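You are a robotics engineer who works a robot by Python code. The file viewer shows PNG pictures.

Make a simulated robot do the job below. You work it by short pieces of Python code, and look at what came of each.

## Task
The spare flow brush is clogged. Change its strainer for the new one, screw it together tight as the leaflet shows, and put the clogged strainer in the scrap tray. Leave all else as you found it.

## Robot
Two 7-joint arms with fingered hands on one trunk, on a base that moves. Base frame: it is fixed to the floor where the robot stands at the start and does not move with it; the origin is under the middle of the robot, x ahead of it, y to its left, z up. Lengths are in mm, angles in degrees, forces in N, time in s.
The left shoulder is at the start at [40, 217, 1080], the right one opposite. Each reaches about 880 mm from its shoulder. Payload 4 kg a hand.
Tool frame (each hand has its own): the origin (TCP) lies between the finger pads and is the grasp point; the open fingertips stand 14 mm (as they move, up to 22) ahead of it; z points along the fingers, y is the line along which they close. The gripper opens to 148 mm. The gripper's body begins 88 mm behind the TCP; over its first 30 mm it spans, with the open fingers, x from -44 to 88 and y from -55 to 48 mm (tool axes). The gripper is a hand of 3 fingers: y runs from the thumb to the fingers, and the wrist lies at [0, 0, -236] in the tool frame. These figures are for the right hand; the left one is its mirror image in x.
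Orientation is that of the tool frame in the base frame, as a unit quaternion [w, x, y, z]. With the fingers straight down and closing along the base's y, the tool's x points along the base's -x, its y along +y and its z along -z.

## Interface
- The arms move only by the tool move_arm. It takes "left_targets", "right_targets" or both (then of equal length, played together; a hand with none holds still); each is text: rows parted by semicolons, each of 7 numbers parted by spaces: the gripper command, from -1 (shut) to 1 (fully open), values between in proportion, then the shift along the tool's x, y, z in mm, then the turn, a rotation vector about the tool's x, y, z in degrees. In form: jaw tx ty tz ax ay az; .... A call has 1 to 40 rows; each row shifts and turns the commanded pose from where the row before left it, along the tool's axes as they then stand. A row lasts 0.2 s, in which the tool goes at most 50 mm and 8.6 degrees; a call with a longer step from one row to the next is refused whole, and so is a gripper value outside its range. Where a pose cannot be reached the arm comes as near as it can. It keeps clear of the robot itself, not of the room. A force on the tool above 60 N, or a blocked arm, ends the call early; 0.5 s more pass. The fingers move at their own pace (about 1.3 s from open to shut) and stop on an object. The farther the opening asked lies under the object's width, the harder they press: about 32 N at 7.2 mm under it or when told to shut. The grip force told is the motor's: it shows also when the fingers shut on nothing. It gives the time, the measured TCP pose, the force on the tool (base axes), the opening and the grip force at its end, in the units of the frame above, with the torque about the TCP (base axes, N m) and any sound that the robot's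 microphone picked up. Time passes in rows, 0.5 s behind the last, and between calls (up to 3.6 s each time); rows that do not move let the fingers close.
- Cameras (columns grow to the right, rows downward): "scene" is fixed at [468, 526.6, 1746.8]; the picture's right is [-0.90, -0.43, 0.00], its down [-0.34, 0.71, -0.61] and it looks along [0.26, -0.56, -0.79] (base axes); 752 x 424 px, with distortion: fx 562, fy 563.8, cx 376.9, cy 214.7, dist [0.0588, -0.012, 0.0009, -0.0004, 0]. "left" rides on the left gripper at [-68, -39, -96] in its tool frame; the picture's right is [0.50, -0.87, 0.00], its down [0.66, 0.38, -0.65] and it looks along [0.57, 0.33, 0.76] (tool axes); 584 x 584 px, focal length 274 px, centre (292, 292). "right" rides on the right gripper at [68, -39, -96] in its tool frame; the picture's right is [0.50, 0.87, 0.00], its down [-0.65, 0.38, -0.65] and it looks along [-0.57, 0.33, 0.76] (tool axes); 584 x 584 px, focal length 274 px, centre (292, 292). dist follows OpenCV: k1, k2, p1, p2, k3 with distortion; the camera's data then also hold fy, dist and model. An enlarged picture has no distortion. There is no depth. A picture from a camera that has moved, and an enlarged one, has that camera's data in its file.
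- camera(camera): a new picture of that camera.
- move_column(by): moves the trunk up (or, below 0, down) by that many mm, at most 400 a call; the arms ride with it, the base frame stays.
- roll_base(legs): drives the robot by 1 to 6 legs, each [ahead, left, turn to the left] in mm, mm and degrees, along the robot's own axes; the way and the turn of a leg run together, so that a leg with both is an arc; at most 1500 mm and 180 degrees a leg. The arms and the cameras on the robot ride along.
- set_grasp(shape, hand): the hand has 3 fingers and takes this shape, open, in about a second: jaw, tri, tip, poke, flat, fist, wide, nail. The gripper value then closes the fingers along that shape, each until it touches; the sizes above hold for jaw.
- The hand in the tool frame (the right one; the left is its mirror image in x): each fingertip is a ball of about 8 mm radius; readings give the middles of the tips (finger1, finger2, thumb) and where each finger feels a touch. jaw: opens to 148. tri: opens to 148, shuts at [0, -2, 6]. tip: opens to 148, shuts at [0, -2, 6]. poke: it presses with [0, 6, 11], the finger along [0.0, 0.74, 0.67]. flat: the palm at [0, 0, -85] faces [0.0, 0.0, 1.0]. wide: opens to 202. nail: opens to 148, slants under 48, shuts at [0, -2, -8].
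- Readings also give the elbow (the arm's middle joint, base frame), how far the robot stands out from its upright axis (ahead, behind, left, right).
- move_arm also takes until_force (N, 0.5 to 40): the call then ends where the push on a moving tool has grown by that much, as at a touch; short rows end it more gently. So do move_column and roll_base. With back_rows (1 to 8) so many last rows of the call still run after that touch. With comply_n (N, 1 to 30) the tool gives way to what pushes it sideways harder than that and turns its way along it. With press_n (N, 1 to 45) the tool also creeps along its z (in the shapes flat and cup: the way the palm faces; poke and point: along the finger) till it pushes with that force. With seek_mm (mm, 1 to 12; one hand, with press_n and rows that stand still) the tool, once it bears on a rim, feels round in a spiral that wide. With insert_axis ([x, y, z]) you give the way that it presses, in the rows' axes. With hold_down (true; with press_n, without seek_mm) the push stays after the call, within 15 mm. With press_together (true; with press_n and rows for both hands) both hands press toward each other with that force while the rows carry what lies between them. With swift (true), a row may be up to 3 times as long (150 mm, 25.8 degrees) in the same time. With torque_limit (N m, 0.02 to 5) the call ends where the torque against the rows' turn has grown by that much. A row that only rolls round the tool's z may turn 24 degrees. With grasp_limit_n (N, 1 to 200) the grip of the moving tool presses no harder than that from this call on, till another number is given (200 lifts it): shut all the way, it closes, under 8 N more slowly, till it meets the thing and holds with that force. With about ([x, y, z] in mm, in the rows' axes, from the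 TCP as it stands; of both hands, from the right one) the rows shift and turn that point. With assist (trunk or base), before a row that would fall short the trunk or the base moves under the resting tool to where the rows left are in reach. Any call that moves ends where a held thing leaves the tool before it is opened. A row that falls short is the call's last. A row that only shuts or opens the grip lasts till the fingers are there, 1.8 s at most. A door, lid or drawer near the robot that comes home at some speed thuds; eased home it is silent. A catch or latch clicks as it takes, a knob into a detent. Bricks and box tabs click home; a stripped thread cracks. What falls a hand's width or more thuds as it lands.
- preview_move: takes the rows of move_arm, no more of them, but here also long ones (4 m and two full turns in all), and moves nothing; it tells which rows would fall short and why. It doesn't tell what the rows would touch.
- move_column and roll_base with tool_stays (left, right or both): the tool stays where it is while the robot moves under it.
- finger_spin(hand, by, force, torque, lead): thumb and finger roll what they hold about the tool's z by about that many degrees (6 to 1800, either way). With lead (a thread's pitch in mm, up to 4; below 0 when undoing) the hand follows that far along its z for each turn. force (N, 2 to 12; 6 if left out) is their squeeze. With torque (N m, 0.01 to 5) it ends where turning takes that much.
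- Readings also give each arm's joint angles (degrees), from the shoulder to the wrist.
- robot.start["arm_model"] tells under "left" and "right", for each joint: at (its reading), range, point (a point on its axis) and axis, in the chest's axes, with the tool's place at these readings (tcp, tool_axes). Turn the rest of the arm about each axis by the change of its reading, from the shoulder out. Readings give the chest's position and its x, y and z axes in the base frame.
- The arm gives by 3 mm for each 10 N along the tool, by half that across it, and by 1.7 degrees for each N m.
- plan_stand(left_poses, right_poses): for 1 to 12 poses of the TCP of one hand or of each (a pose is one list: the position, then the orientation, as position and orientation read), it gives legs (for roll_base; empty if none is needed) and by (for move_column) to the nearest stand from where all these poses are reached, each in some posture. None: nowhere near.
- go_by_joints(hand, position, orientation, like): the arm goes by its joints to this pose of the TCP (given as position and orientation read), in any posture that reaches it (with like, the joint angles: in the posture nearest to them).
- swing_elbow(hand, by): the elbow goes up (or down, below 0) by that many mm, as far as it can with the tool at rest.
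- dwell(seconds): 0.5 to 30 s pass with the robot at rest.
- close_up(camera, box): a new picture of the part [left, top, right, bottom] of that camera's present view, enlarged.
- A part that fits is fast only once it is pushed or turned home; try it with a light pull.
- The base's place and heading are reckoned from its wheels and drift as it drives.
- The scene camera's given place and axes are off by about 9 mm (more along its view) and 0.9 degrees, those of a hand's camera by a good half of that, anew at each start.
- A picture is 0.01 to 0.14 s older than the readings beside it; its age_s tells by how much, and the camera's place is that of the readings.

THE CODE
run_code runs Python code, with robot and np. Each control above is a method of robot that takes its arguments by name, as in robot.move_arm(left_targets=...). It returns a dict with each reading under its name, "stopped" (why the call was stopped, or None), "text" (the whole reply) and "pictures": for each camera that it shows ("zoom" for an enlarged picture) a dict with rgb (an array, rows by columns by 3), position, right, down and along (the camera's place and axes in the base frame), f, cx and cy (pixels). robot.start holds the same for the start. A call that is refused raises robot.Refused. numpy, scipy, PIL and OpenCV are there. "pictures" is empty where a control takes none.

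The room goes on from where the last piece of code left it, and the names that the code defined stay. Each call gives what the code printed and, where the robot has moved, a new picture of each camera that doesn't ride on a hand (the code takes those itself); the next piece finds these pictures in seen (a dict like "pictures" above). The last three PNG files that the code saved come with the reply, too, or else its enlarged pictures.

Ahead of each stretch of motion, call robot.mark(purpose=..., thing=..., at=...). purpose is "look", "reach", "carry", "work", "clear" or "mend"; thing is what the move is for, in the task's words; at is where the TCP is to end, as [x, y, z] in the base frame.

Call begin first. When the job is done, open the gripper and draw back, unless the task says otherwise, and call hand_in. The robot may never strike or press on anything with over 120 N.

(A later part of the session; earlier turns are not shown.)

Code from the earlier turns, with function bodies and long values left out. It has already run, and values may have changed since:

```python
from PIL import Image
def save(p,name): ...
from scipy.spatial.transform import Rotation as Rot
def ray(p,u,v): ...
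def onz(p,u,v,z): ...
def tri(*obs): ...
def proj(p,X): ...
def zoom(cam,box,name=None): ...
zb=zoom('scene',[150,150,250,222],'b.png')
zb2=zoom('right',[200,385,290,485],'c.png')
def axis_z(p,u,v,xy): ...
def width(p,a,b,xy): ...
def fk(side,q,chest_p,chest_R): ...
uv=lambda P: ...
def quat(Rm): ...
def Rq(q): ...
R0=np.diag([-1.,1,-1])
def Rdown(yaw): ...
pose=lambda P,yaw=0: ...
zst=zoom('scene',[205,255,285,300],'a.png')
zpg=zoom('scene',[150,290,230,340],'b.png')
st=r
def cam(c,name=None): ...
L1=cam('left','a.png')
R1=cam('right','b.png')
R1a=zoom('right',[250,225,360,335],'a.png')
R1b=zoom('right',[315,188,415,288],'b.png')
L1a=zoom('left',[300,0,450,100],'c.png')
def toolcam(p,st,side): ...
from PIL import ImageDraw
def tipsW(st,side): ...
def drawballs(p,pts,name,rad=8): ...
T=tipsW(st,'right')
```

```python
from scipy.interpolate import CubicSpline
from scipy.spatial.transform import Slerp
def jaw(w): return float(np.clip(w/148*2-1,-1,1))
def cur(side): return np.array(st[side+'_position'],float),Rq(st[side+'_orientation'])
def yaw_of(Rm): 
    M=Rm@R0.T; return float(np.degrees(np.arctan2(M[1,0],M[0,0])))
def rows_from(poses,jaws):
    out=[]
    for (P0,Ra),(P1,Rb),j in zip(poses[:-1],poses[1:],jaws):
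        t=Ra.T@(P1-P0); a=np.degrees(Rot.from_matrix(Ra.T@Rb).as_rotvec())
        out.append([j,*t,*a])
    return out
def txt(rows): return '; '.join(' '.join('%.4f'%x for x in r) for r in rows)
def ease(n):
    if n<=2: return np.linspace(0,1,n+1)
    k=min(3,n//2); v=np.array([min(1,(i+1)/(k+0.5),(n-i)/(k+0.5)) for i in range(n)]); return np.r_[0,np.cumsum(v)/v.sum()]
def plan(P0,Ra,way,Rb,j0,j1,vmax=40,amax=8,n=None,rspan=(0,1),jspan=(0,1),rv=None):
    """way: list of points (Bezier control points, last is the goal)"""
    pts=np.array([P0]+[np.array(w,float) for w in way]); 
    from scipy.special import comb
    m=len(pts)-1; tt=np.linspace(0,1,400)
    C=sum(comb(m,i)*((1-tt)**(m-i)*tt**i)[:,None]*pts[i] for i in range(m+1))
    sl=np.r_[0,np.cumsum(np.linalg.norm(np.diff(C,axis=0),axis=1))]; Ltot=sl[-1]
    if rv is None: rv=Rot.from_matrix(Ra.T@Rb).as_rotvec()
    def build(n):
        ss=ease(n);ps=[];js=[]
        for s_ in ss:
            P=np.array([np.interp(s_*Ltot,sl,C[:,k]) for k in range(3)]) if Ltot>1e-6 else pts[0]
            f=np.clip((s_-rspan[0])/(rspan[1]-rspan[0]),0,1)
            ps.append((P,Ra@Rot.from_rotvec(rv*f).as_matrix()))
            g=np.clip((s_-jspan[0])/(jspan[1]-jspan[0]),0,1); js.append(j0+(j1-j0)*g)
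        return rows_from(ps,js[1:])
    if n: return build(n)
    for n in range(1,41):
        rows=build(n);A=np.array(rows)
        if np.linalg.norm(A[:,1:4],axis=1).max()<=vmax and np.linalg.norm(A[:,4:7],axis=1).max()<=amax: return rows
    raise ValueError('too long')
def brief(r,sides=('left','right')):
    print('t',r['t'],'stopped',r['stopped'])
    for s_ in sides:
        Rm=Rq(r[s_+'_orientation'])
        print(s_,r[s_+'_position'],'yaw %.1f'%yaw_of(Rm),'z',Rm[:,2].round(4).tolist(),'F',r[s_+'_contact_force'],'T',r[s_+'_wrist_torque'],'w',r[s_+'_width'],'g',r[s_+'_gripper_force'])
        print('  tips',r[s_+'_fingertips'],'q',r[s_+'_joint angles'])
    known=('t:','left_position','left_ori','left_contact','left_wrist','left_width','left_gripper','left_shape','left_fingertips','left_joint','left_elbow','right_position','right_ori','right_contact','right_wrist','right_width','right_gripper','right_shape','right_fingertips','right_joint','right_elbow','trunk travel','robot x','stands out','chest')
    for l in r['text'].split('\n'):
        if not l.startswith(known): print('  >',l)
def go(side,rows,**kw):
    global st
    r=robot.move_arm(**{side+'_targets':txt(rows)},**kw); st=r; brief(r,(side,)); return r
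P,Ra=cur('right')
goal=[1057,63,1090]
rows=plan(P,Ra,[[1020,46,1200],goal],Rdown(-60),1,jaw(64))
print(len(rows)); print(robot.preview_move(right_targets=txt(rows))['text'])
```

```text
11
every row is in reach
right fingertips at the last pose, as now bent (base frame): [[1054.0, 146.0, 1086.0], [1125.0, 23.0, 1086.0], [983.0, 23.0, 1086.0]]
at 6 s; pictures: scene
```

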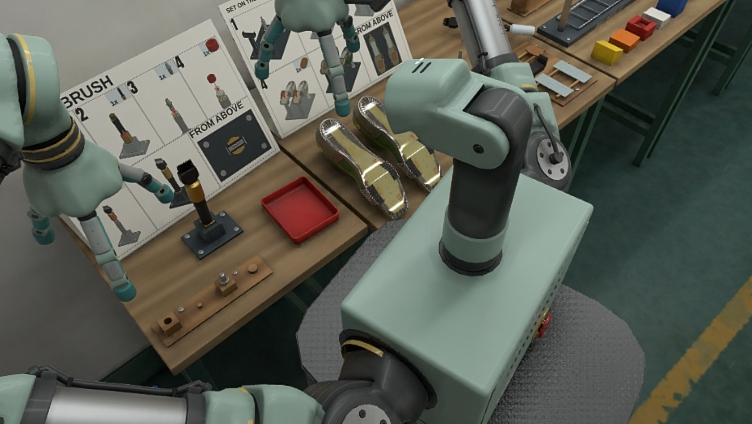

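```python
st1=st
robot.mark(purpose='reach',thing='head of the spare flow brush',at=[1057,63,975])
go('right',rows); st2=st
R2=cam('right','a.png')
u,v=proj(R2,[1057,63,930]);R2a=zoom('right',[u-65,v-65,u+65,v+75],'b.png')
```

```text
t 9.1 stopped None
right [1054.1, 63.2, 1092.0] yaw -60.0 z [0.0, 0.0, -1.0] F [0.0, 0.6, -0.8] T [-0.03, -0.05, -0.05] w 64.2 g 0.1
  tips [[34.2, 19.9, 5.4], [-34.5, 20.1, 5.5], [0.3, -39.9, 5.9]] q [106.2, 7.0, -85.3, 64.6, -124.3, 128.7, 153.6]
  > right joints allow a turn about the tool's z of: [40.0, -330.0]
at 9 s; pictures: scene, a.png, b.png
```

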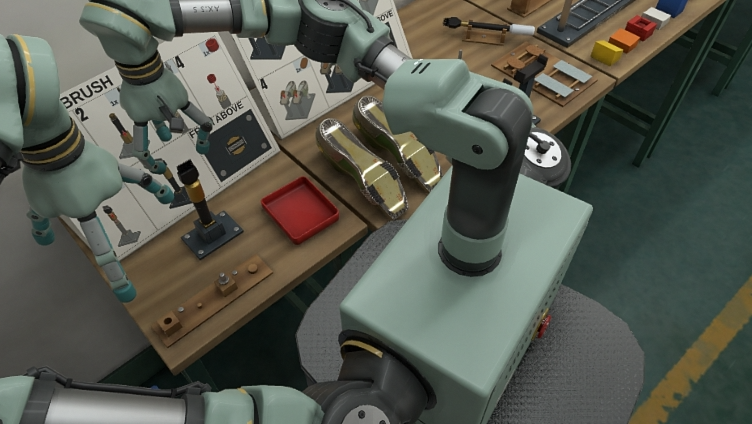

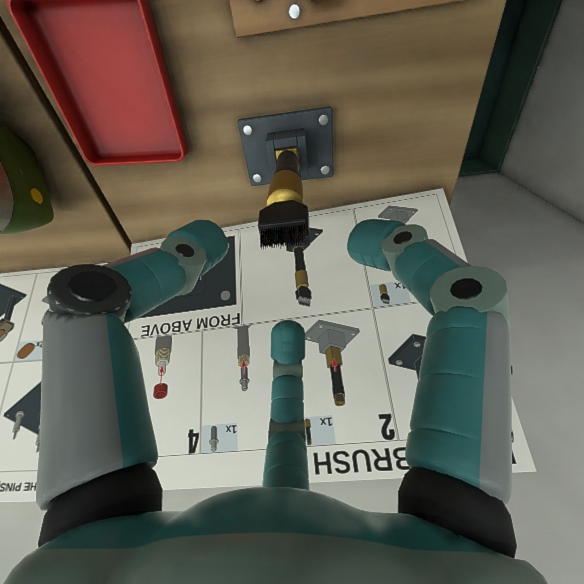

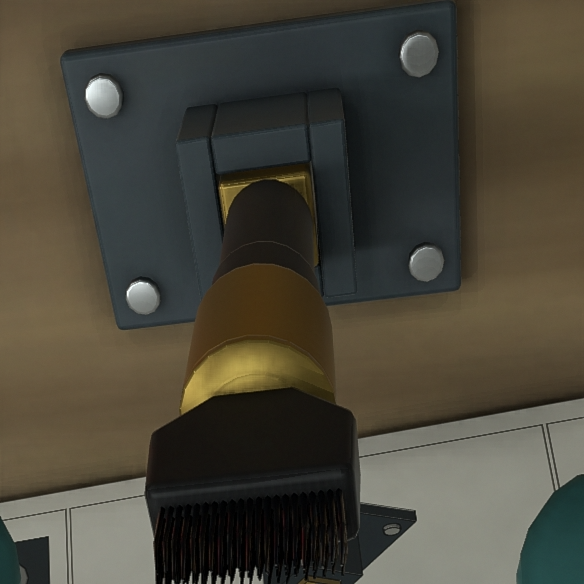

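```python
from scipy.optimize import least_squares
def meta(p): return {k:(np.array(v) if k in('position','right','down','along','dist') else v) for k,v in p.items() if k!='rgb'}
def corr(p,x):
    """x: rotvec(deg) and shift in the camera's own axes"""
    q=dict(p);C=np.array([p['right'],p['down'],p['along']]).T
    C2=C@Rot.from_rotvec(np.radians(x[:3])).as_matrix()
    q['right'],q['down'],q['along']=C2.T; q['position']=np.array(p['position'])+C@x[3:6]; return q
def odo(p,x):
    q=dict(p);Rz=Rot.from_euler('z',x[2],degrees=True).as_matrix()
    for k in('right','down','along'): q[k]=Rz@np.array(p[k])
    c=np.array([509,170,0.]); q['position']=Rz@(np.array(p['position'])-c)+c+np.array([x[0],x[1],0]); return q
OBS=[]
def add(cam_,p,d,sig=1.0,pre=False):
    for k,(u,v) in d.items(): OBS.append((cam_,meta(p),k,np.array([u,v],float),sig,pre))
add('R',R2a,{'sFR':(103,96),'sFL':(419,55),'sBR':(143,297),'sBL':(426,263)},1.5)
add('R',R1a,{'sFR':(232.5,84),'sBR':(145,164.5),'sFL':(377.5,204),'bs1':(502,36)},1.5)
add('R',R1b,{'stem':(292.5,340.5),'speg':(366,376),'bpeg':(159,170),'bs1':(172.5,256),'bs2':(367.5,444),'hole':(469,492),'sFL':(35.5,441)},1.5)
add('L',L1a,{'stem':(340,115),'speg':(112,197),'bpeg':(514,43)},1.5)
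add('L',L1,{'hole':(281.5,69.5),'bs2':(301.5,40)},0.6)
add('R',zb2,{'sFR':(233,55),'sBR':(163,86),'sFL':(342,117),'bs1':(436,49),'bpeg':(425,25)},1.5,True)
add('S',zst,{'stem':(159,181),'bpeg':(447,121),'bs1':(277,162)},2,True)
add('S',zpg,{'speg':(452,125),'bs2':(297,161),'hole':(191,258)},2,True)
Sa=zoom('scene',[170,205,260,265],'a.png')
u,v=proj(R2,[961,120,848]);R2b=zoom('right',[220,0,340,100],'b.png')
S2=zoom('scene',[110,90,230,200],'c.png')
```

```text
at 9 s; pictures: a.png, b.png, c.png
```

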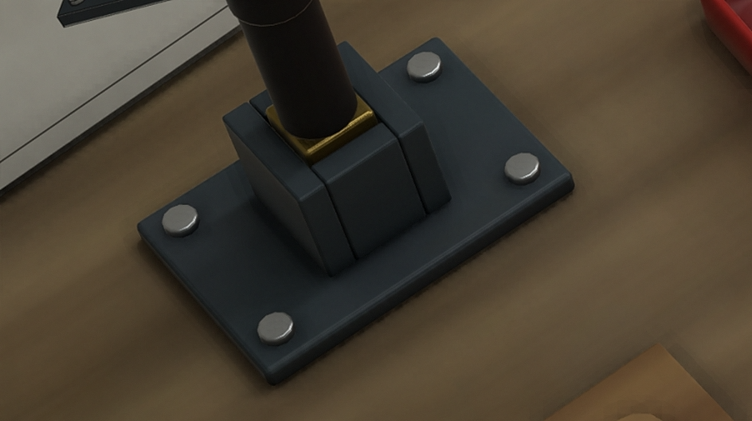

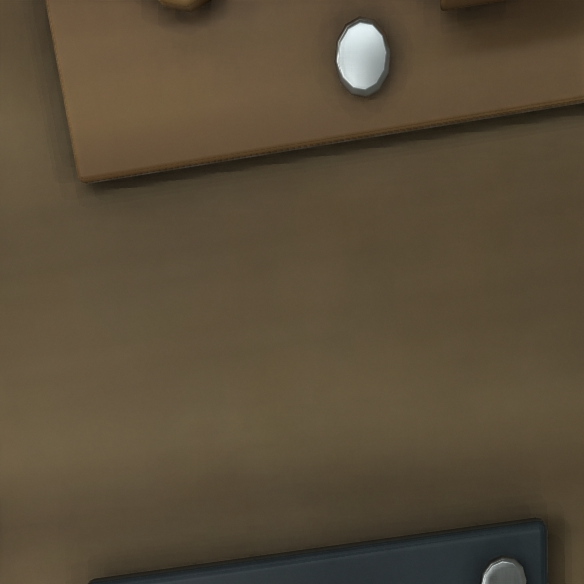

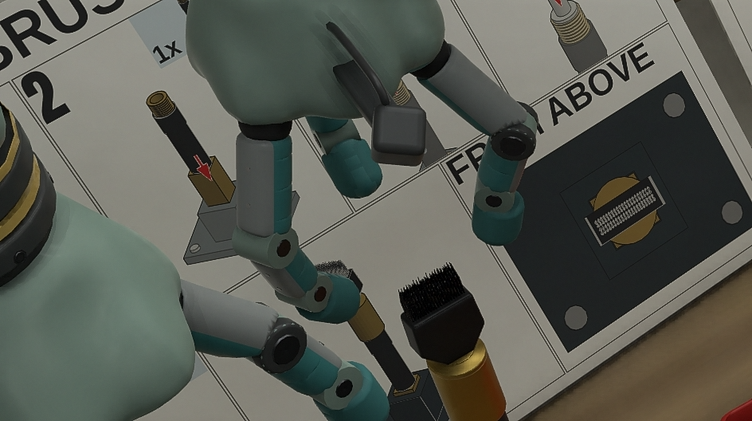

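```python
add('S',Sa,{'sFR':(521,166),'sFL':(275,326),'sBR':(423,64),'sBL':(180,218)},1.5,True)
add('R',R2b,{'bs1':(362,55)},1.5)
T=tipsW(st2,'right')
KNOWN={'t1':T[0],'t2':T[1],'t3':T[2]}
add('S',S2,{'t1':(342,300),'t2':(358,178),'t3':(497,225)},6,True)
PTS0={}
def solve(verbose=True):
    global CAL,PTS
    names=sorted({o[2] for o in OBS}-set(KNOWN))
    X0=[]
    for n in names:
        ob=[(o[1],*o[3]) for o in OBS if o[2]==n]
        X0.append(PTS0[n] if n in PTS0 else tri(*ob)[0])
    def unpack(x): 
        return {'R':x[0:6],'L':x[6:12],'S':x[12:18],'odo':x[18:21]}, {**dict(zip(names,x[21:].reshape(-1,3))),**KNOWN}
    def res(x,each=False):
        cal,pts=unpack(x);out=[]
        for c,p,n,uv_,sig,pre in OBS:
            q=corr(p,cal[c]); 
            if pre: q=odo(q,cal['odo'])
            sg=np.hypot(sig,p['f']*0.0008)
            out+=list((proj(q,pts[n])-uv_)/sg)
        if each: return np.array(out).reshape(-1,2)
        out+=list(x[0:3]/0.3)+list(x[3:6]/3)+list(x[6:9]/0.3)+list(x[9:12]/3)+list(x[12:15]/0.55)+list(x[15:18]/np.array([5,5,9]))+list(x[18:21]/np.array([6,6,0.6]))
        for a,b in EQZ: out.append((pts[a][2]-pts[b][2])/0.1)
        for a,b in EQXY: out+=list((pts[a][:2]-pts[b][:2])/0.2)
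        return np.array(out)
    s_=least_squares(res,np.r_[np.zeros(21),np.ravel(X0)])
    CAL,PTS=unpack(s_.x); cov=np.linalg.inv(s_.jac.T@s_.jac); sd=np.sqrt(np.diag(cov))
    if verbose:
        print('cost',s_.cost,len(s_.fun)-len(s_.x))
        for k,i in(('R',0),('L',6),('S',12),('odo',18)): print(k,CAL[k],sd[i:i+len(CAL[k])])
        for i,n in enumerate(names): print(n,PTS[n],sd[21+3*i:24+3*i])
        e=res(s_.x,True)
        for o,ee in zip(OBS,e):
            if np.abs(ee).max()>2: print('  big',o[0],o[2],o[3],ee)
EQZ=[('sFR','sFL'),('sFR','sBR'),('sFR','sBL'),('bs1','bs2')];EQXY=[]
solve()
print('centre',np.mean([PTS[k] for k in('sFR','sFL','sBR','sBL')],0))
```

```text
cost 7.913022638553396 52
R [-0.4  -0.18 -0.15  1.05 -2.4  -3.21] [0.15 0.17 0.21 1.65 1.77 2.07]
L [ 0.01  0.03  0.09  1.06 -0.03 -0.46] [0.25 0.25 0.23 2.04 2.24 2.08]
S [ 0.35  0.29  0.66 -0.55 -3.15  0.4 ] [0.23 0.25 0.35 4.05 4.14 5.66]
odo [10.43  1.16 -0.51] [2.76 3.1  0.3 ]
bpeg [933.36  98.38 861.72] [1.32 1.42 2.39]
bs1 [961.36 118.43 856.16] [1.25 1.4  2.46]
bs2 [1005.65  220.94  856.16] [1.45 1.74 2.46]
hole [1000.83  255.    875.23] [1.53 1.84 2.86]
sBL [1091.06   85.79  857.79] [1.23 1.25 2.43]
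sBR [1059.61   12.45  857.8 ] [1.04 1.01 2.43]
sFL [1045.29  105.54  857.79] [1.17 1.31 2.43]
sFR [1013.56   32.01  857.79] [1.03 1.08 2.43]
speg [978.32 202.29 860.32] [1.41 1.66 2.72]
stem [955.95 150.96 899.96] [1.31 1.48 2.37]
centre [1052.38   58.95  857.79]
at 9 s; pictures: none, as the robot has not moved
```

```python
cR_=lambda p:corr(p,CAL['R']); cL_=lambda p:corr(p,CAL['L']); cS_=lambda p:odo(corr(p,CAL['S']),CAL['odo'])
ax=np.mean([PTS[k] for k in('sFR','sFL','sBR','sBL')],0)[:2]
print('S sleeve top',width(cS_(zb),(282,207),(371,176),ax))
print('S sleeve bot',width(cS_(zb),(319,290),(403,258),ax))
print('S head top',width(cS_(zb),(245,140),(350,95),ax))
print('S bristle',width(cS_(zb),(240,92),(320,56),ax))
print('R1 sleeve bot',width(cR_(R1a),(230,362),(307,362),ax))
print('R1 sleeve top',width(cR_(R1a),(229,432),(312,432),ax))
print('R2 sleeve top',width(cR_(R2a),(181,405),(335,398),ax))
def circle(c,r,n=48): return [np.array([c[0]+r*np.cos(t),c[1]+r*np.sin(t),c[2]]) for t in np.linspace(0,2*np.pi,n)]
def overlay(p,pc,curves,name):
    im=Image.fromarray(p['rgb'].astype('uint8'));d=ImageDraw.Draw(im)
    for i,c in enumerate(curves): d.line([tuple(proj(pc,X)) for X in c],fill=[(255,0,0),(0,255,0),(0,160,255),(255,255,0),(255,0,255)][i%5],width=1)
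    im.save(name)
cv=[circle([*ax,963],13.6),circle([*ax,1002],13.6)]
overlay(R2a,cR_(R2a),cv,'a.png');overlay(R1a,cR_(R1a),cv,'b.png');overlay(zb,cS_(zb),cv,'c.png')
```

```text
S sleeve top (array([1052.53,   59.53, 1004.75]), np.float64(27.226824395128975))
S sleeve bot (array([1052.16,   59.06,  965.93]), np.float64(26.816987255139452))
S head top (array([1052.46,   59.6 , 1037.49]), np.float64(32.3732760901441))
S bristle (array([1052.66,   59.61, 1055.82]), np.float64(24.563551184259175))
R1 sleeve bot (array([1051.79,   59.  ,  964.67]), np.float64(26.23104257959215))
R1 sleeve top (array([1051.81,   58.89,  998.92]), np.float64(26.79273691862078))
R2 sleeve top (array([1050.67,   60.16, 1003.16]), np.float64(26.87460896212359))
at 9 s; pictures: a.png, b.png, c.png
```

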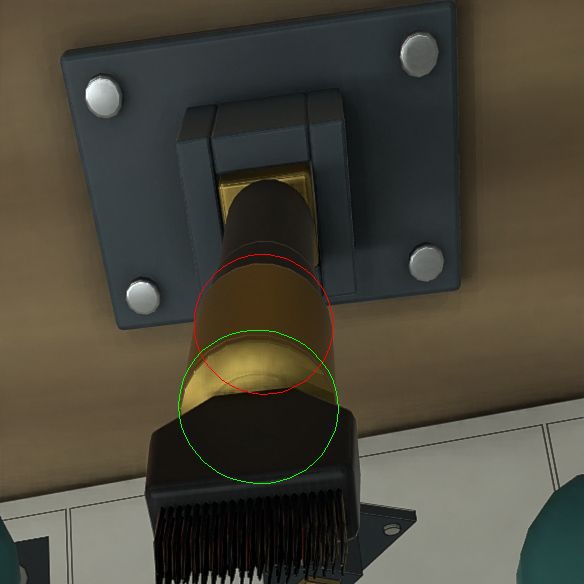

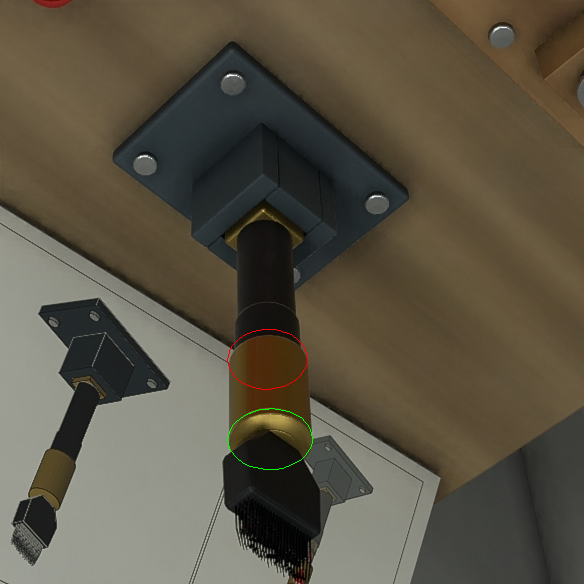

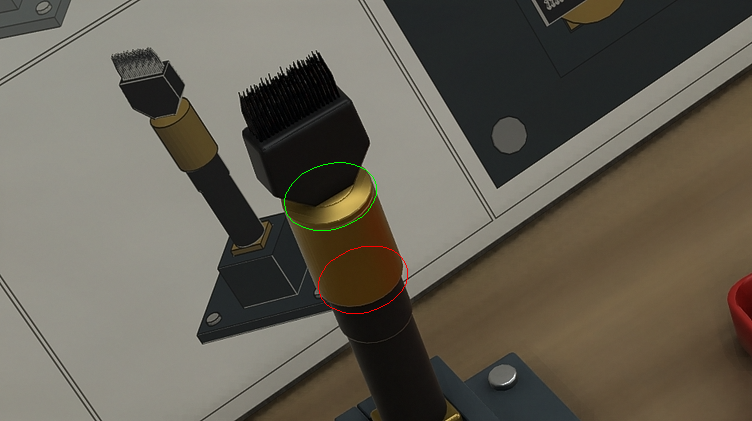

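```python
P,Ra=cur('right')
rows=plan(P,Ra,[[1052.2,59.2,1070],[1052.2,59.2,1040],[1052.2,59.2,992]],Rdown(-66),jaw(64),jaw(42),vmax=25,jspan=(0.6,1))
robot.mark(purpose='reach',thing='head of the spare flow brush',at=[1052.2,59.2,992])
go('right',rows); st3=st
R3=cam('right','a.png')
R3a=zoom('right',[212,200,372,360],'b.png')
R3b=zoom('right',[212,90,372,250],'c.png')
```

```text
t 11.0 stopped None
right [1052.8, 59.1, 991.7] yaw -65.8 z [0.0017, -0.0011, -1.0] F [0.0, 0.0, -0.4] T [0.02, -0.01, -0.02] w 40.5 g 0.1
  tips [[20.3, 10.7, 3.2], [-20.0, 10.7, 4.3], [-0.2, -23.6, 4.1]] q [94.5, 10.2, -83.7, 73.7, -129.5, 121.0, 168.5]
  > right joints allow a turn about the tool's z of: [20.0, -340.0]
at 11 s; pictures: scene, a.png, b.png, c.png
```

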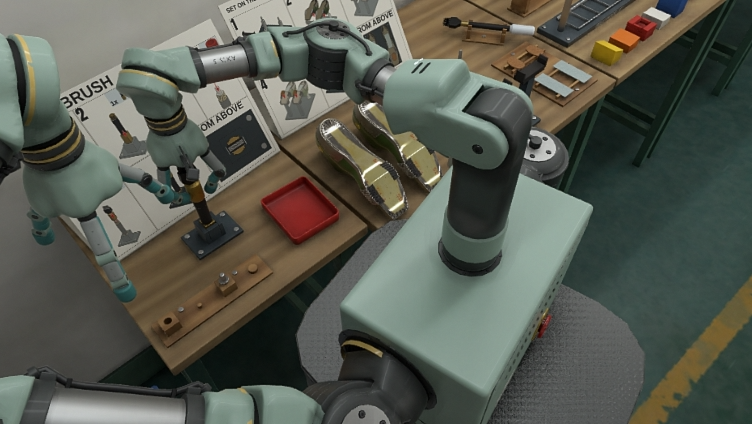

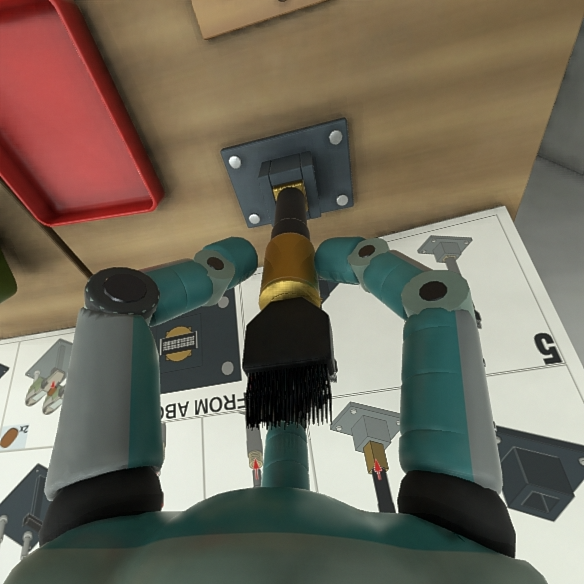

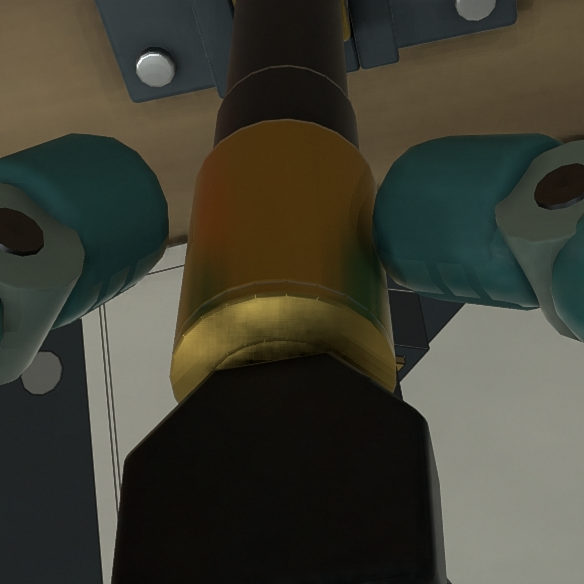

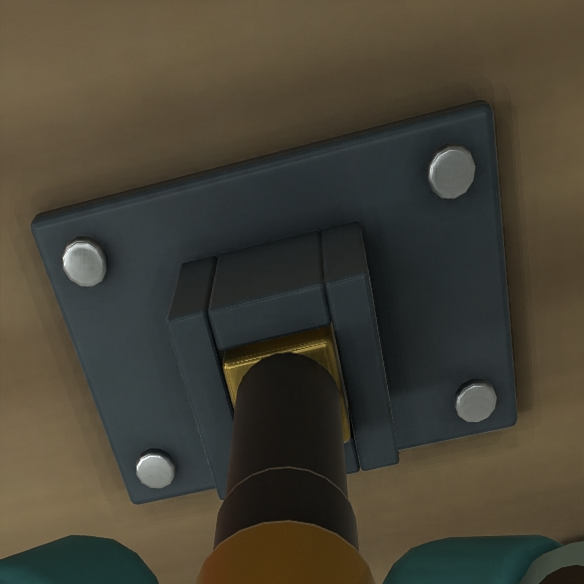

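```python
r=robot.camera(camera='right'); print(r['text'])
add('R',R3b,{'sFR':(84,263),'sFL':(452,172),'sBR':(155,469),'sBL':(475.5,401)},1.5)
solve()
ax=np.mean([PTS[k] for k in('sFR','sFL','sBR','sBL')],0)[:2];print(ax)
T=tipsW(st3,'right')
cv=[circle([*ax,966],13.25),circle([*ax,1002],13.25)]
overlay(R3a,cR_(R3a),cv,'a.png')
q=cR_(R3a);q['rgb']=R3a['rgb'];drawballs(q,T,'b.png')
S3=zoom('scene',[160,150,240,215],'c.png')
```

```text
taken
cost 18.27710679034136 60
R [-0.3  -0.5  -0.68  4.97 -1.49 -3.69] [0.11 0.16 0.16 1.37 1.63 2.01]
L [-0.    0.06  0.05  1.15  0.2   0.07] [0.25 0.25 0.23 2.   2.23 2.07]
S [ 0.37  0.11  0.42  0.16 -1.77 -3.18] [0.23 0.25 0.34 4.02 4.1  5.42]
odo [ 7.8  -1.7  -0.57] [2.67 2.97 0.3 ]
bpeg [932.82  98.26 860.39] [1.31 1.3  2.23]
bs1 [961.14 118.81 854.21] [1.23 1.25 2.28]
bs2 [1005.07  221.14  854.21] [1.44 1.56 2.29]
hole [1000.23  255.39  872.73] [1.52 1.65 2.72]
sBL [1091.07   86.24  856.85] [1.12 1.14 2.17]
sBR [1059.97   12.38  856.86] [0.99 0.95 2.17]
sFL [1045.25  105.88  856.84] [1.14 1.19 2.17]
sFR [1013.79   31.79  856.85] [1.02 1.01 2.17]
speg [977.72 202.41 858.25] [1.4  1.49 2.58]
stem [955.33 151.02 898.74] [1.3  1.33 2.27]
[1052.52   59.07]
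at 11 s; pictures: a.png, b.png, c.png
```

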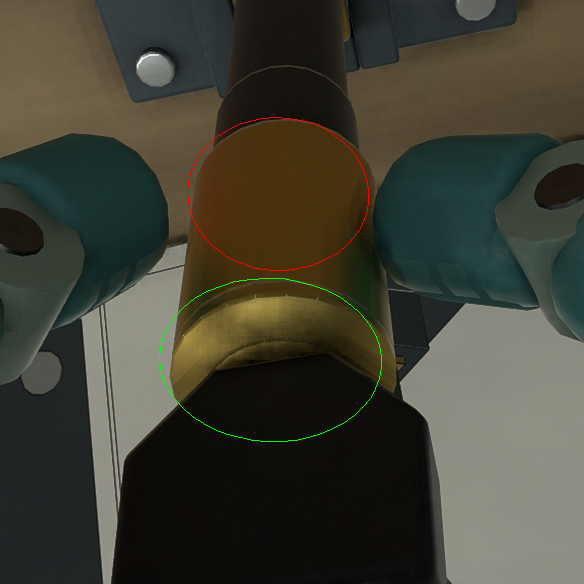

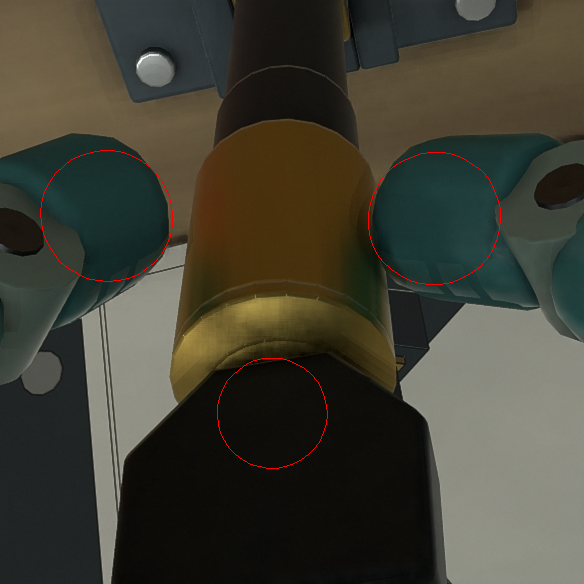

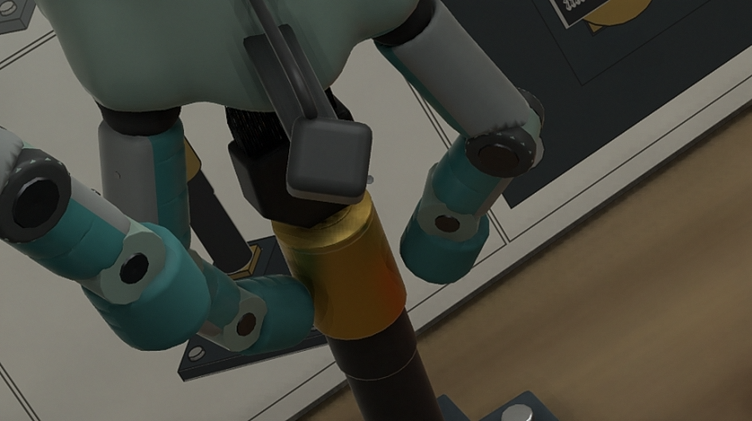

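```python
d=1.6*np.array([0.5,0.866,0])+0.5*np.array([0.866,-0.5,0])
robot.mark(purpose='reach',thing='head of the spare flow brush',at=[1051,60,992])
r=go('right',[[jaw(40),*d,0,0,0],[-1,0,0,0,0,0,0],[-1,0,0,0,0,0,0],[-1,0,0,0,0,0,0]],grasp_limit_n=10); st4=st
print(r.keys())
R4a=zoom('right',[212,200,372,360],'b.png')
```

```text
t 13.0 stopped None
right [1053.9, 60.1, 991.1] yaw -65.8 z [-0.0011, -0.0017, -1.0] F [0.3, -0.7, -0.3] T [-0.01, 0.0, 0.03] w 24.5 g 7.2
  tips [[17.7, 10.4, 5.0], [-14.1, 7.6, 5.1], [-0.5, -19.4, 5.6]] q [94.5, 9.9, -83.8, 73.3, -129.5, 121.0, 168.4]
  > left_mean force: [-0.16, -0.21, 0.15]
  > right_mean force: [-0.19, -0.16, 0.3]
  > right_touch: [[13.4, 7.7, 5.1], [-8.4, 6.3, 4.4], [1.9, -14.2, 4.8]]
  > right joints allow a turn about the tool's z of: [20.0, -350.0]
dict_keys(['stopped', 'text', 't', 'left_position', 'left_orientation', 'left_contact_force', 'left_mean force', 'left_wrist_torque', 'left_width', 'left_gripper_force', 'left_shape', 'left_fingertips', 'left_joint angles', 'left_elbow', 'right_position', 'right_orientation', 'right_contact_force', 'right_mean force', 'right_wrist_torque', 'right_width', 'right_gripper_force', 'right_shape', 'right_fingertips', 'right_touch', 'right_joint angles', 'right_elbow', "right joints allow a turn about the tool's z of", 'trunk travel left (down, up)', 'robot x, y, heading', 'stands out', 'chest position', 'chest axes', 'pictures'])
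at 13 s; pictures: scene, b.png
```

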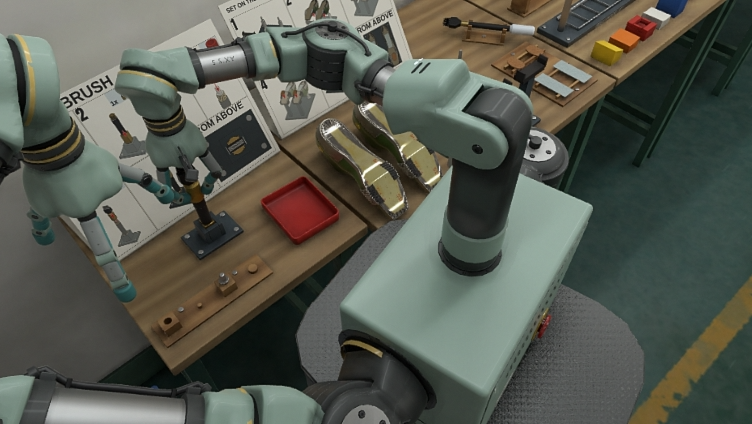

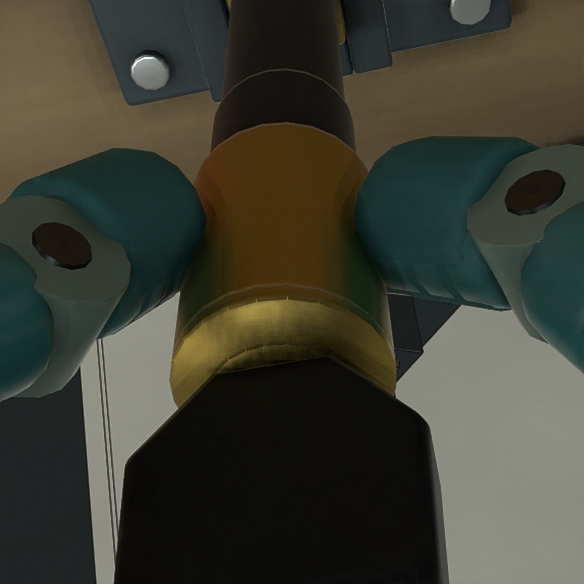

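```python
def tipcentre(r,side):
    T=np.array(r[side+'_fingertips'])[:,:2]
    A=2*(T[1:]-T[0]);b=(T[1:]**2).sum(1)-(T[0]**2).sum();c=np.linalg.solve(A,b)
    W=np.array(r[side+'_position'])+Rq(r[side+'_orientation'])@np.r_[c,np.array(r[side+'_fingertips'])[:,2].mean()]
    return c,np.linalg.norm(T[0]-c),W
print(tipcentre(st,'right'))
P,Ra=cur('right')
d=Ra.T@np.array([1051.0-1053.9,61.5-60.1,0])
r=go('right',[[jaw(36),0,0,0,0,0,0],[jaw(36),*d,0,0,0],[jaw(36),0,0,0,0,0,0],[-1,0,0,0,0,0,0],[-1,0,0,0,0,0,0]],grasp_limit_n=200); st5=st
print(tipcentre(st,'right'))
R5a=zoom('right',[212,200,372,360],'b.png');R5b=zoom('right',[212,90,372,250],'c.png')
```

```text
(array([ 2.67, -0.88]), np.float64(18.791090316671024), array([1052.  ,   62.17,  985.87]))
t 16.8 stopped None
right [1049.2, 62.5, 990.5] yaw -65.8 z [-0.0011, -0.0017, -1.0] F [0.4, -0.2, -1.4] T [0.03, -0.03, 0.02] w 21.7 g 32.5
  tips [[16.2, 9.1, 6.1], [-14.1, 7.6, 5.1], [-0.3, -17.1, 5.2]] q [94.4, 10.1, -83.6, 74.5, -129.5, 121.1, 169.2]
  > left_mean force: [0.2, 0.02, -0.11]
  > right_mean force: [0.1, -0.09, -0.07]
  > right_touch: [[12.8, 6.7, 4.5], [-10.1, 5.1, 4.4], [1.8, -13.0, 5.6]]
  > right joints allow a turn about the tool's z of: [20.0, -340.0]
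(array([1.46, 0.09]), np.float64(17.277607337425692), array([1048.68,   63.86,  985.03]))
at 17 s; pictures: scene, b.png, c.png
```

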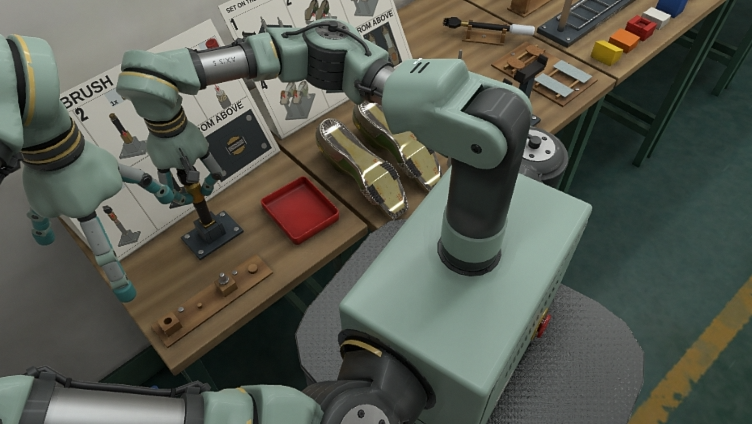

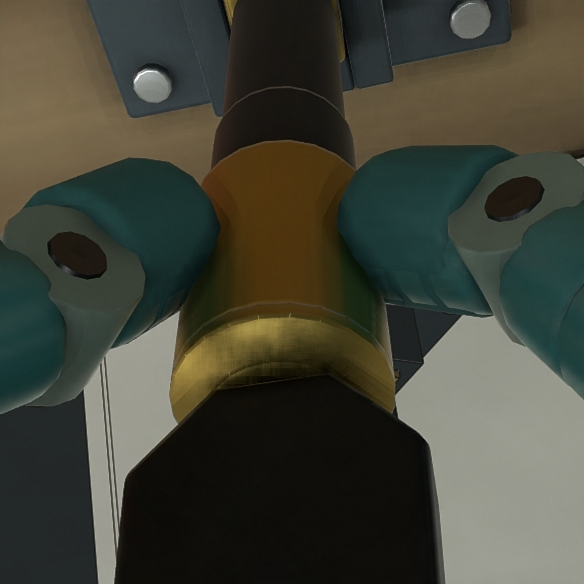

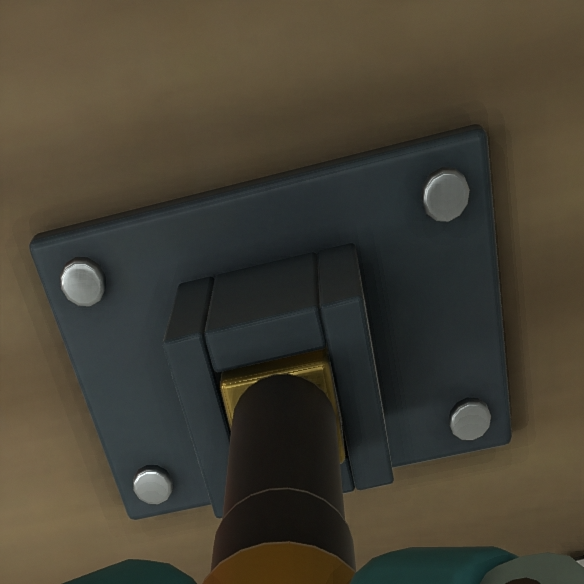

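```python
def refit(p,obs,cal,rot_sig=0.15,pos_sig=2.0):
    q0=corr(p,cal)
    def res(x):
        q=corr(q0,x);o=[]
        for k,w in obs.items(): o+=list((proj(q,PTS[k])-np.array(w))/1.0)
        return np.r_[o,x[:3]/rot_sig,x[3:]/pos_sig]
    s_=least_squares(res,np.zeros(6));q=corr(q0,s_.x);return q,s_.x,q['position']-q0['position'],s_.cost
q3,x,dp,c=refit(R3b,{'sFR':(84,263),'sFL':(452,172),'sBR':(155,469),'sBL':(475.5,401)},CAL['R']);print(x,dp,c)
q5,x,dp,c=refit(R5b,{'sFR':(82.5,283),'sFL':(446,195),'sBR':(153,485.5),'sBL':(470.5,419.5)},CAL['R']);print(x,dp,c)
def samecam(q,p): 
    o=dict(q);o['f'],o['cx'],o['cy']=p['f'],p['cx'],p['cy'];o['rgb']=p['rgb'];return o
for nm,q,p,pts in(('R3',q3,R3a,[(288,119),(288,65.5),(286,293)]),('R5',q5,R5a,[(285,140),(285,87),(283,315)])):
    qq=samecam(q,p)
    print(nm,[onz(qq,*w,z)[:2] for w,z in zip(pts,(966,946,1003))])
S5=zoom('scene',[160,150,240,215],'c.png')
Sb=zoom('scene',[170,205,260,265],'a.png')
```

```text
[-0.03  0.03 -0.    0.24 -0.03 -0.05] [0.1  0.22 0.01] 0.9505271267289065
[-0.   -0.02 -0.01 -1.24 -0.3   0.49] [-0.65 -1.07 -0.55] 0.3582345376066338
R3 [array([1043.01,   68.16]), array([1044.31,   66.8 ]), array([1044.12,   67.87])]
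R5 [array([1042.39,   69.18]), array([1043.94,   67.55]), array([1043.37,   69.12])]
at 17 s; pictures: c.png, a.png
```

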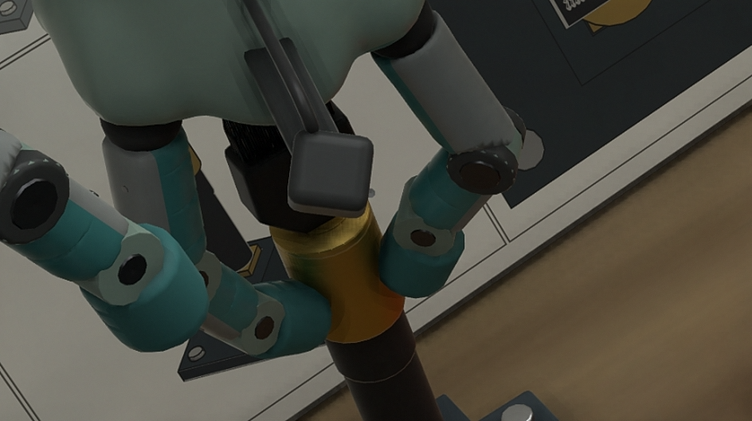

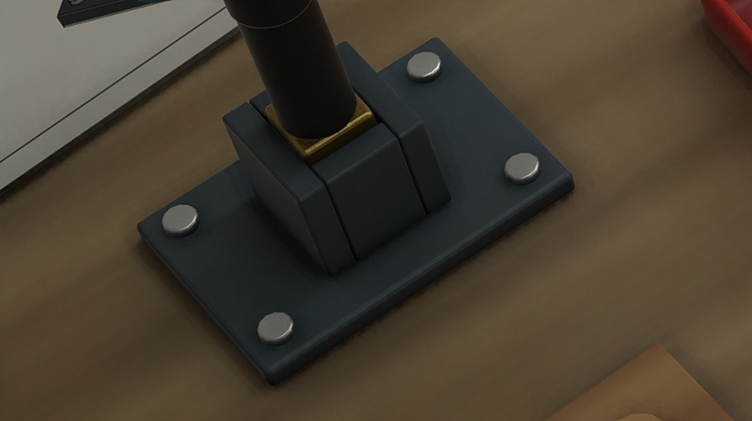

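```python
robot.mark(purpose='work',thing='head of the spare flow brush',at=[1049,62,991])
pitch=2.5
def turnrows(steps,pitch,j=-1): return [[j,0,0,a/360*pitch,0,0,a] for a in steps]
r=go('right',turnrows([-4,-6,-8,-10,-12,-12,-8],pitch),torque_limit=1.5); st6=st
print(tipcentre(st,'right'))
R6=cam('right','a.png');R6a=zoom('right',[212,200,372,360],'b.png');R6b=zoom('right',[212,90,372,250],'c.png')
```

```text
t 18.8 stopped None
right [1054.8, 60.5, 992.1] yaw -6.1 z [0.0038, -0.0042, -1.0] F [11.8, -3.9, -2.0] T [-0.07, 0.02, 0.01] w 22.2 g 32.5
  tips [[24.9, -1.8, 4.7], [-1.8, 13.8, 1.7], [-0.1, -14.6, 3.0]] q [97.9, 10.1, -89.9, 73.5, -121.3, 114.5, 112.0]
  > right_touch: [[20.8, -2.0, 4.3], [1.2, 11.8, 2.4], [2.5, -11.1, 3.5]]
  > right joints allow a turn about the tool's z of: [80.0, -280.0]
(array([8.13, 0.14]), np.float64(16.884046448906187), array([1046.74,   61.49,  988.93]))
at 19 s; pictures: scene, a.png, b.png, c.png
```

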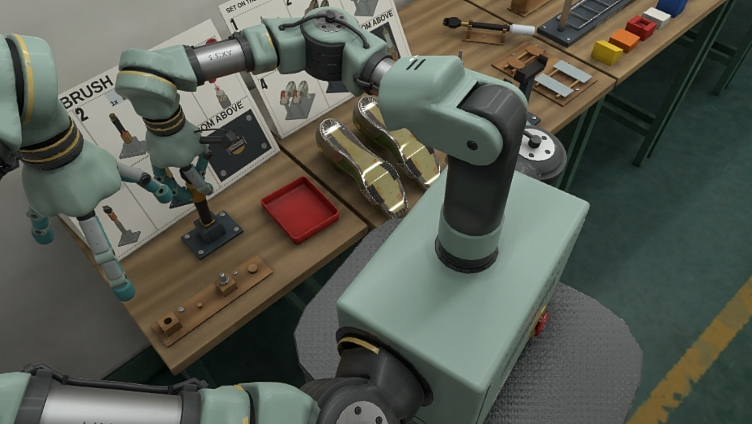

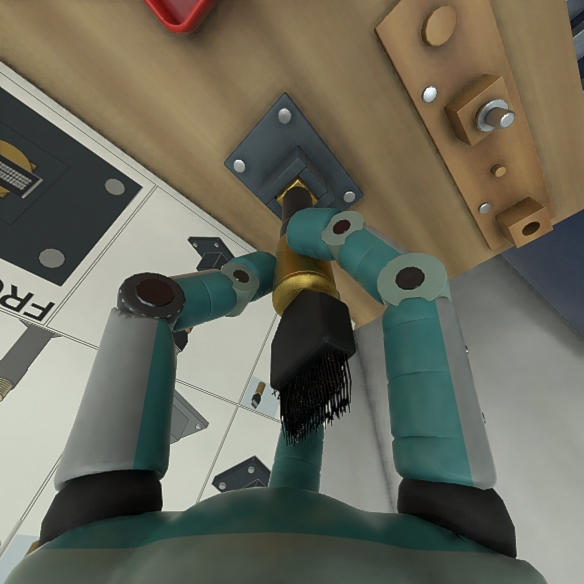

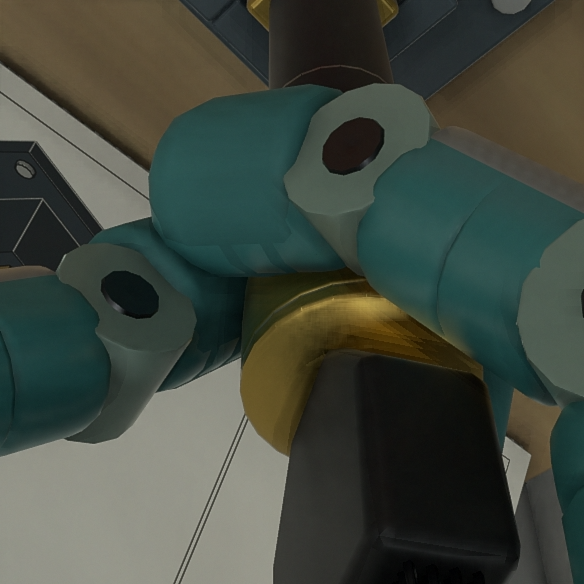

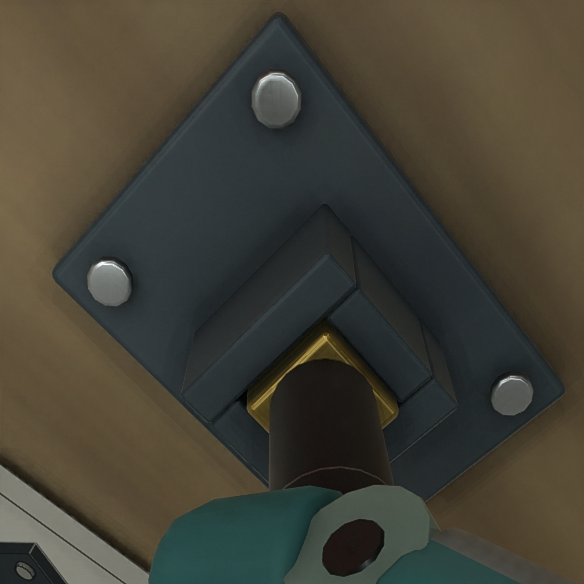

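```python
add('R',R5b,{'sFR':(82.5,283),'sFL':(446,195),'sBR':(153,485.5),'sBL':(470.5,419.5)},1.5)
add('R',R6b,{'sFR':(276,99),'sFL':(512,396),'sBR':(109,283)},1.5)
R6c=zoom('right',[400,0,584,250],'a.png')
R6d=zoom('right',[430,70,550,190],'b.png')
S6=zoom('scene',[160,150,240,215],'c.png')
```

```text
at 19 s; pictures: a.png, b.png, c.png
```

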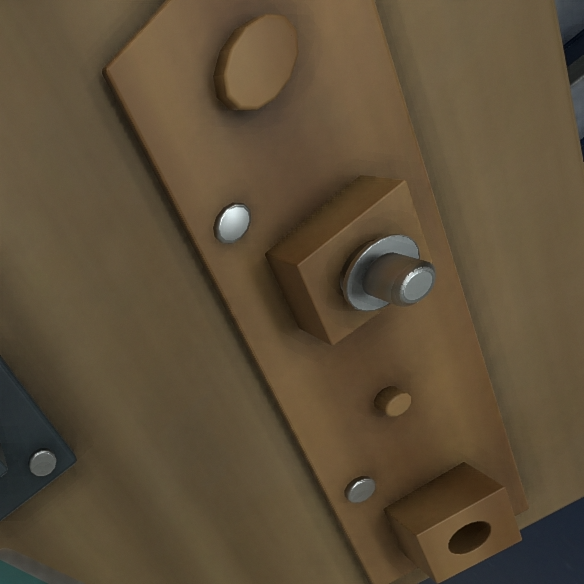

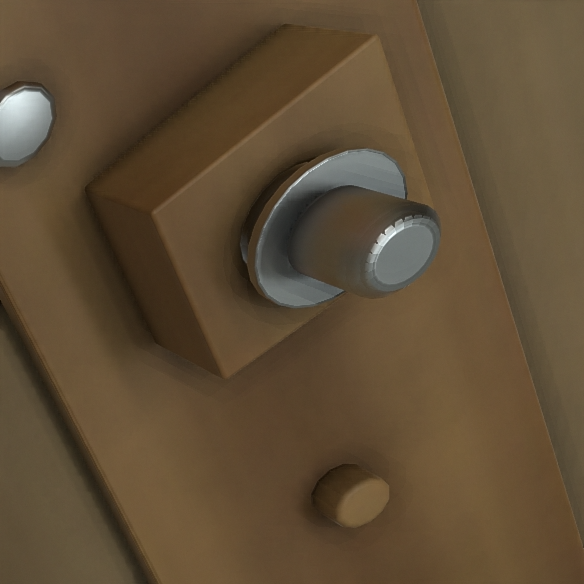

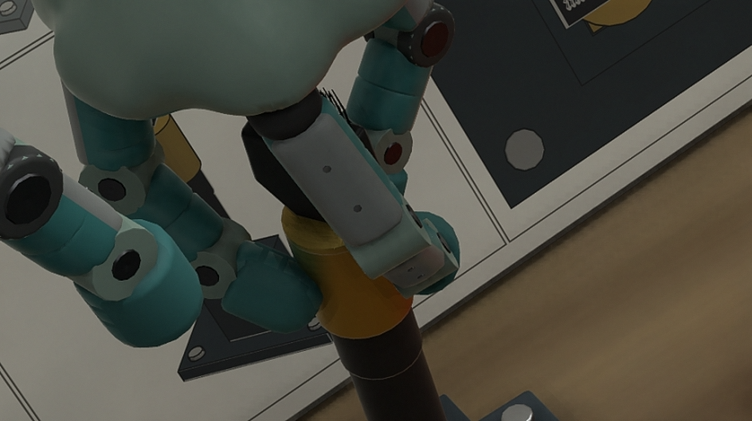

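```python
add('R',R6c,{'bpeg':(260,62),'bs1':(233,223),'stem':(416,286),'speg':(398,403),'bs2':(361,490),'hole':(469,537.5)},1.2)
def key(c,p): return (c,)+tuple(np.round(p['position'],1))
def solve(verbose=True,ps=0.5,rs=0.12):
    global CAL,PTS,STA
    names=sorted({o[2] for o in OBS}-set(KNOWN))
    stations=sorted({key(o[0],o[1]) for o in OBS if o[0]!='S'})
    X0=[]
    for n in names:
        ob=[(o[1],*o[3]) for o in OBS if o[2]==n]
        X0.append(PTS[n] if n in PTS else (PTS0[n] if n in PTS0 else tri(*ob)[0]))
    k0=21+3*len(names)
    def unpack(x): 
        return {'R':x[0:6],'L':x[6:12],'S':x[12:18],'odo':x[18:21]}, {**dict(zip(names,x[21:k0].reshape(-1,3))),**KNOWN}, dict(zip(stations,x[k0:].reshape(-1,6)))
    def res(x,each=False):
        cal,pts,sta=unpack(x);out=[];cache={}
        for c,p,n,uv_,sig,pre in OBS:
            kk=(key(c,p),pre)
            if kk not in cache:
                q=corr(p,cal[c]+(sta[kk[0]] if c!='S' else 0)); 
                if pre: q=odo(q,cal['odo'])
                cache[kk]=q
            q=dict(cache[kk])
            for k in('f','cx','cy'): q[k]=p[k]
            q['fy']=p.get('fy',p['f']);q['dist']=p.get('dist')
            sg=np.hypot(sig,p['f']*0.0004)
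            out+=list((proj(q,pts[n])-uv_)/sg)
        if each: return np.array(out).reshape(-1,2)
        out+=list(x[0:3]/0.35)+list(x[3:6]/3)+list(x[6:9]/0.35)+list(x[9:12]/3)+list(x[12:15]/0.55)+list(x[15:18]/np.array([5,5,9]))+list(x[18:21]/np.array([6,6,0.6]))
        out+=list((x[k0:].reshape(-1,6)/np.array([rs]*3+[ps]*3)).ravel())
        for a,b in EQZ: out.append((pts[a][2]-pts[b][2])/0.1)
        for a,b in EQXY: out+=list((pts[a][:2]-pts[b][:2])/0.2)
        return np.array(out)
    s_=least_squares(res,np.r_[np.zeros(21),np.ravel(X0),np.zeros(6*len(stations))],method='lm')
    CAL,PTS,STA=unpack(s_.x); cov=np.linalg.inv(s_.jac.T@s_.jac); sd=np.sqrt(np.diag(cov))
    if verbose:
        print('cost',s_.cost,len(s_.fun)-len(s_.x))
        for k,i in(('R',0),('L',6),('S',12),('odo',18)): print(k,CAL[k],sd[i:i+len(CAL[k])])
        for i,n in enumerate(names): print(n,PTS[n],sd[21+3*i:24+3*i])
        if verbose>1:
            for k in STA: print([k[0]]+[float(a) for a in k[1:]],STA[k])
        e=res(s_.x,True)
        for o,ee in zip(OBS,e):
            if np.abs(ee).max()>2: print('  big',o[0],o[2],o[3],ee)
    print('centre',np.mean([PTS[k] for k in('sFR','sFL','sBR','sBL')],0))
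solve(2)
```

```text
cost 14.393517500583156 86
R [-0.46 -0.03 -0.19  1.23 -2.94 -5.64] [0.13 0.15 0.21 1.08 1.4  1.54]
L [-0.17  0.16  0.01  0.91  0.96 -0.08] [0.26 0.26 0.24 2.   2.05 2.  ]
S [ 0.35  0.23  0.62 -1.35 -2.38 -1.09] [0.21 0.24 0.31 3.97 3.92 4.23]
odo [ 8.08  0.1  -0.56] [3.26 3.41 0.28]
bpeg [931.73  99.74 862.92] [0.88 0.89 2.03]
bs1 [959.68 119.63 857.66] [0.86 0.85 2.12]
bs2 [1003.7   222.4   857.66] [1.05 1.05 2.12]
hole [998.67 256.31 877.11] [1.12 1.12 2.22]
sBL [1089.23   87.22  859.3 ] [0.86 0.78 2.11]
sBR [1057.96   13.82  859.3 ] [0.78 0.77 2.11]
sFL [1043.6   106.93  859.31] [0.81 0.78 2.11]
sFR [1012.02   33.3   859.3 ] [0.75 0.76 2.11]
speg [976.09 203.63 862.5 ] [1.01 1.   2.18]
stem [954.42 152.28 901.16] [0.91 0.89 1.98]
['L', 1004.8, 239.8, 1282.9] [-0.02  0.02  0.    0.03  0.03 -0.  ]
['R', 282.4, -191.4, 1256.0] [-0.07 -0.   -0.01 -0.01  0.07 -0.03]
['R', 754.1, -67.0, 1335.5] [-0.02  0.01 -0.    0.01  0.07 -0.05]
['R', 983.8, 25.2, 1085.6] [ 0.04 -0.07 -0.02 -0.24 -0.24  0.04]
['R', 986.9, 108.0, 1087.6] [-0.01 -0.04 -0.02 -0.18  0.06 -0.03]
['R', 987.5, 102.0, 1188.5] [ 0.05 -0.04 -0.02 -0.14 -0.19  0.06]
['R', 988.8, 103.7, 1087.6] [-0.03  0.14  0.05  0.59  0.14 -0.16]
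centre [1050.7    60.32  859.3 ]
at 19 s; pictures: none, as the robot has not moved
```

```python
for s_ in (st1,st2,st3,st4,st5,st6): print(s_['chest position'],s_['chest axes'][0],s_['left_position'],s_['robot x, y, heading'])
r=robot.preview_move(right_targets='-1 0 0 0 0 0 0');print(r['text']);print(np.array(tipsW(st6,'right')));print(r.keys())
for s_ in (st2,st3,st4,st5,st6):
    P,Rt,_=fk('right',s_['right_joint angles'],np.array(s_['chest position']),np.array(s_['chest axes']).T);print(P,np.array(s_['right_position'])-P)
```

```text
[512.4, 171.4, 1158.9] [0.9852, -0.1715, -0.0047] [945.1, 289.5, 1187.2] [509.1, 170.3, -10.1]
[511.9, 171.4, 1158.9] [0.9852, -0.1715, -0.0047] [943.2, 291.1, 1187.3] [509.1, 170.4, -10.1]
[511.9, 171.3, 1158.9] [0.9852, -0.1715, -0.0048] [943.1, 291.0, 1187.4] [509.1, 170.3, -10.1]
[512.0, 171.3, 1158.9] [0.9852, -0.1715, -0.0049] [943.2, 291.0, 1187.3] [509.1, 170.3, -10.1]
[514.0, 171.5, 1158.1] [0.9852, -0.1715, -0.0056] [944.0, 289.7, 1186.9] [509.1, 170.3, -10.1]
[514.9, 169.9, 1159.6] [0.9852, -0.1714, -0.0069] [945.3, 289.8, 1185.9] [509.2, 170.3, -10.1]
every row is in reach
right fingertips at the last pose, as now bent (base frame): [[1036.0, 47.0, 997.0], [1045.0, 85.0, 994.0], [1049.0, 55.0, 993.0]]
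[[1029.87   61.32  987.3 ]
 [1058.06   74.02  990.36]
 [1053.37   45.96  989.16]]
dict_keys(['stopped', 'text', 'every row is in reach', 'right fingertips at the last pose, as now bent (base frame)', 'pictures'])
[1050.29   63.74 1095.48] [ 3.81 -0.54 -3.48]
[1049.04   59.3   995.56] [ 3.76 -0.2  -3.86]
[1049.76   60.57  994.97] [ 4.14 -0.47 -3.87]
[1047.67   62.99  993.81] [ 1.53 -0.49 -3.31]
[1052.33   59.36  994.57] [ 2.47  1.14 -2.47]
at 19 s; pictures: scene
```

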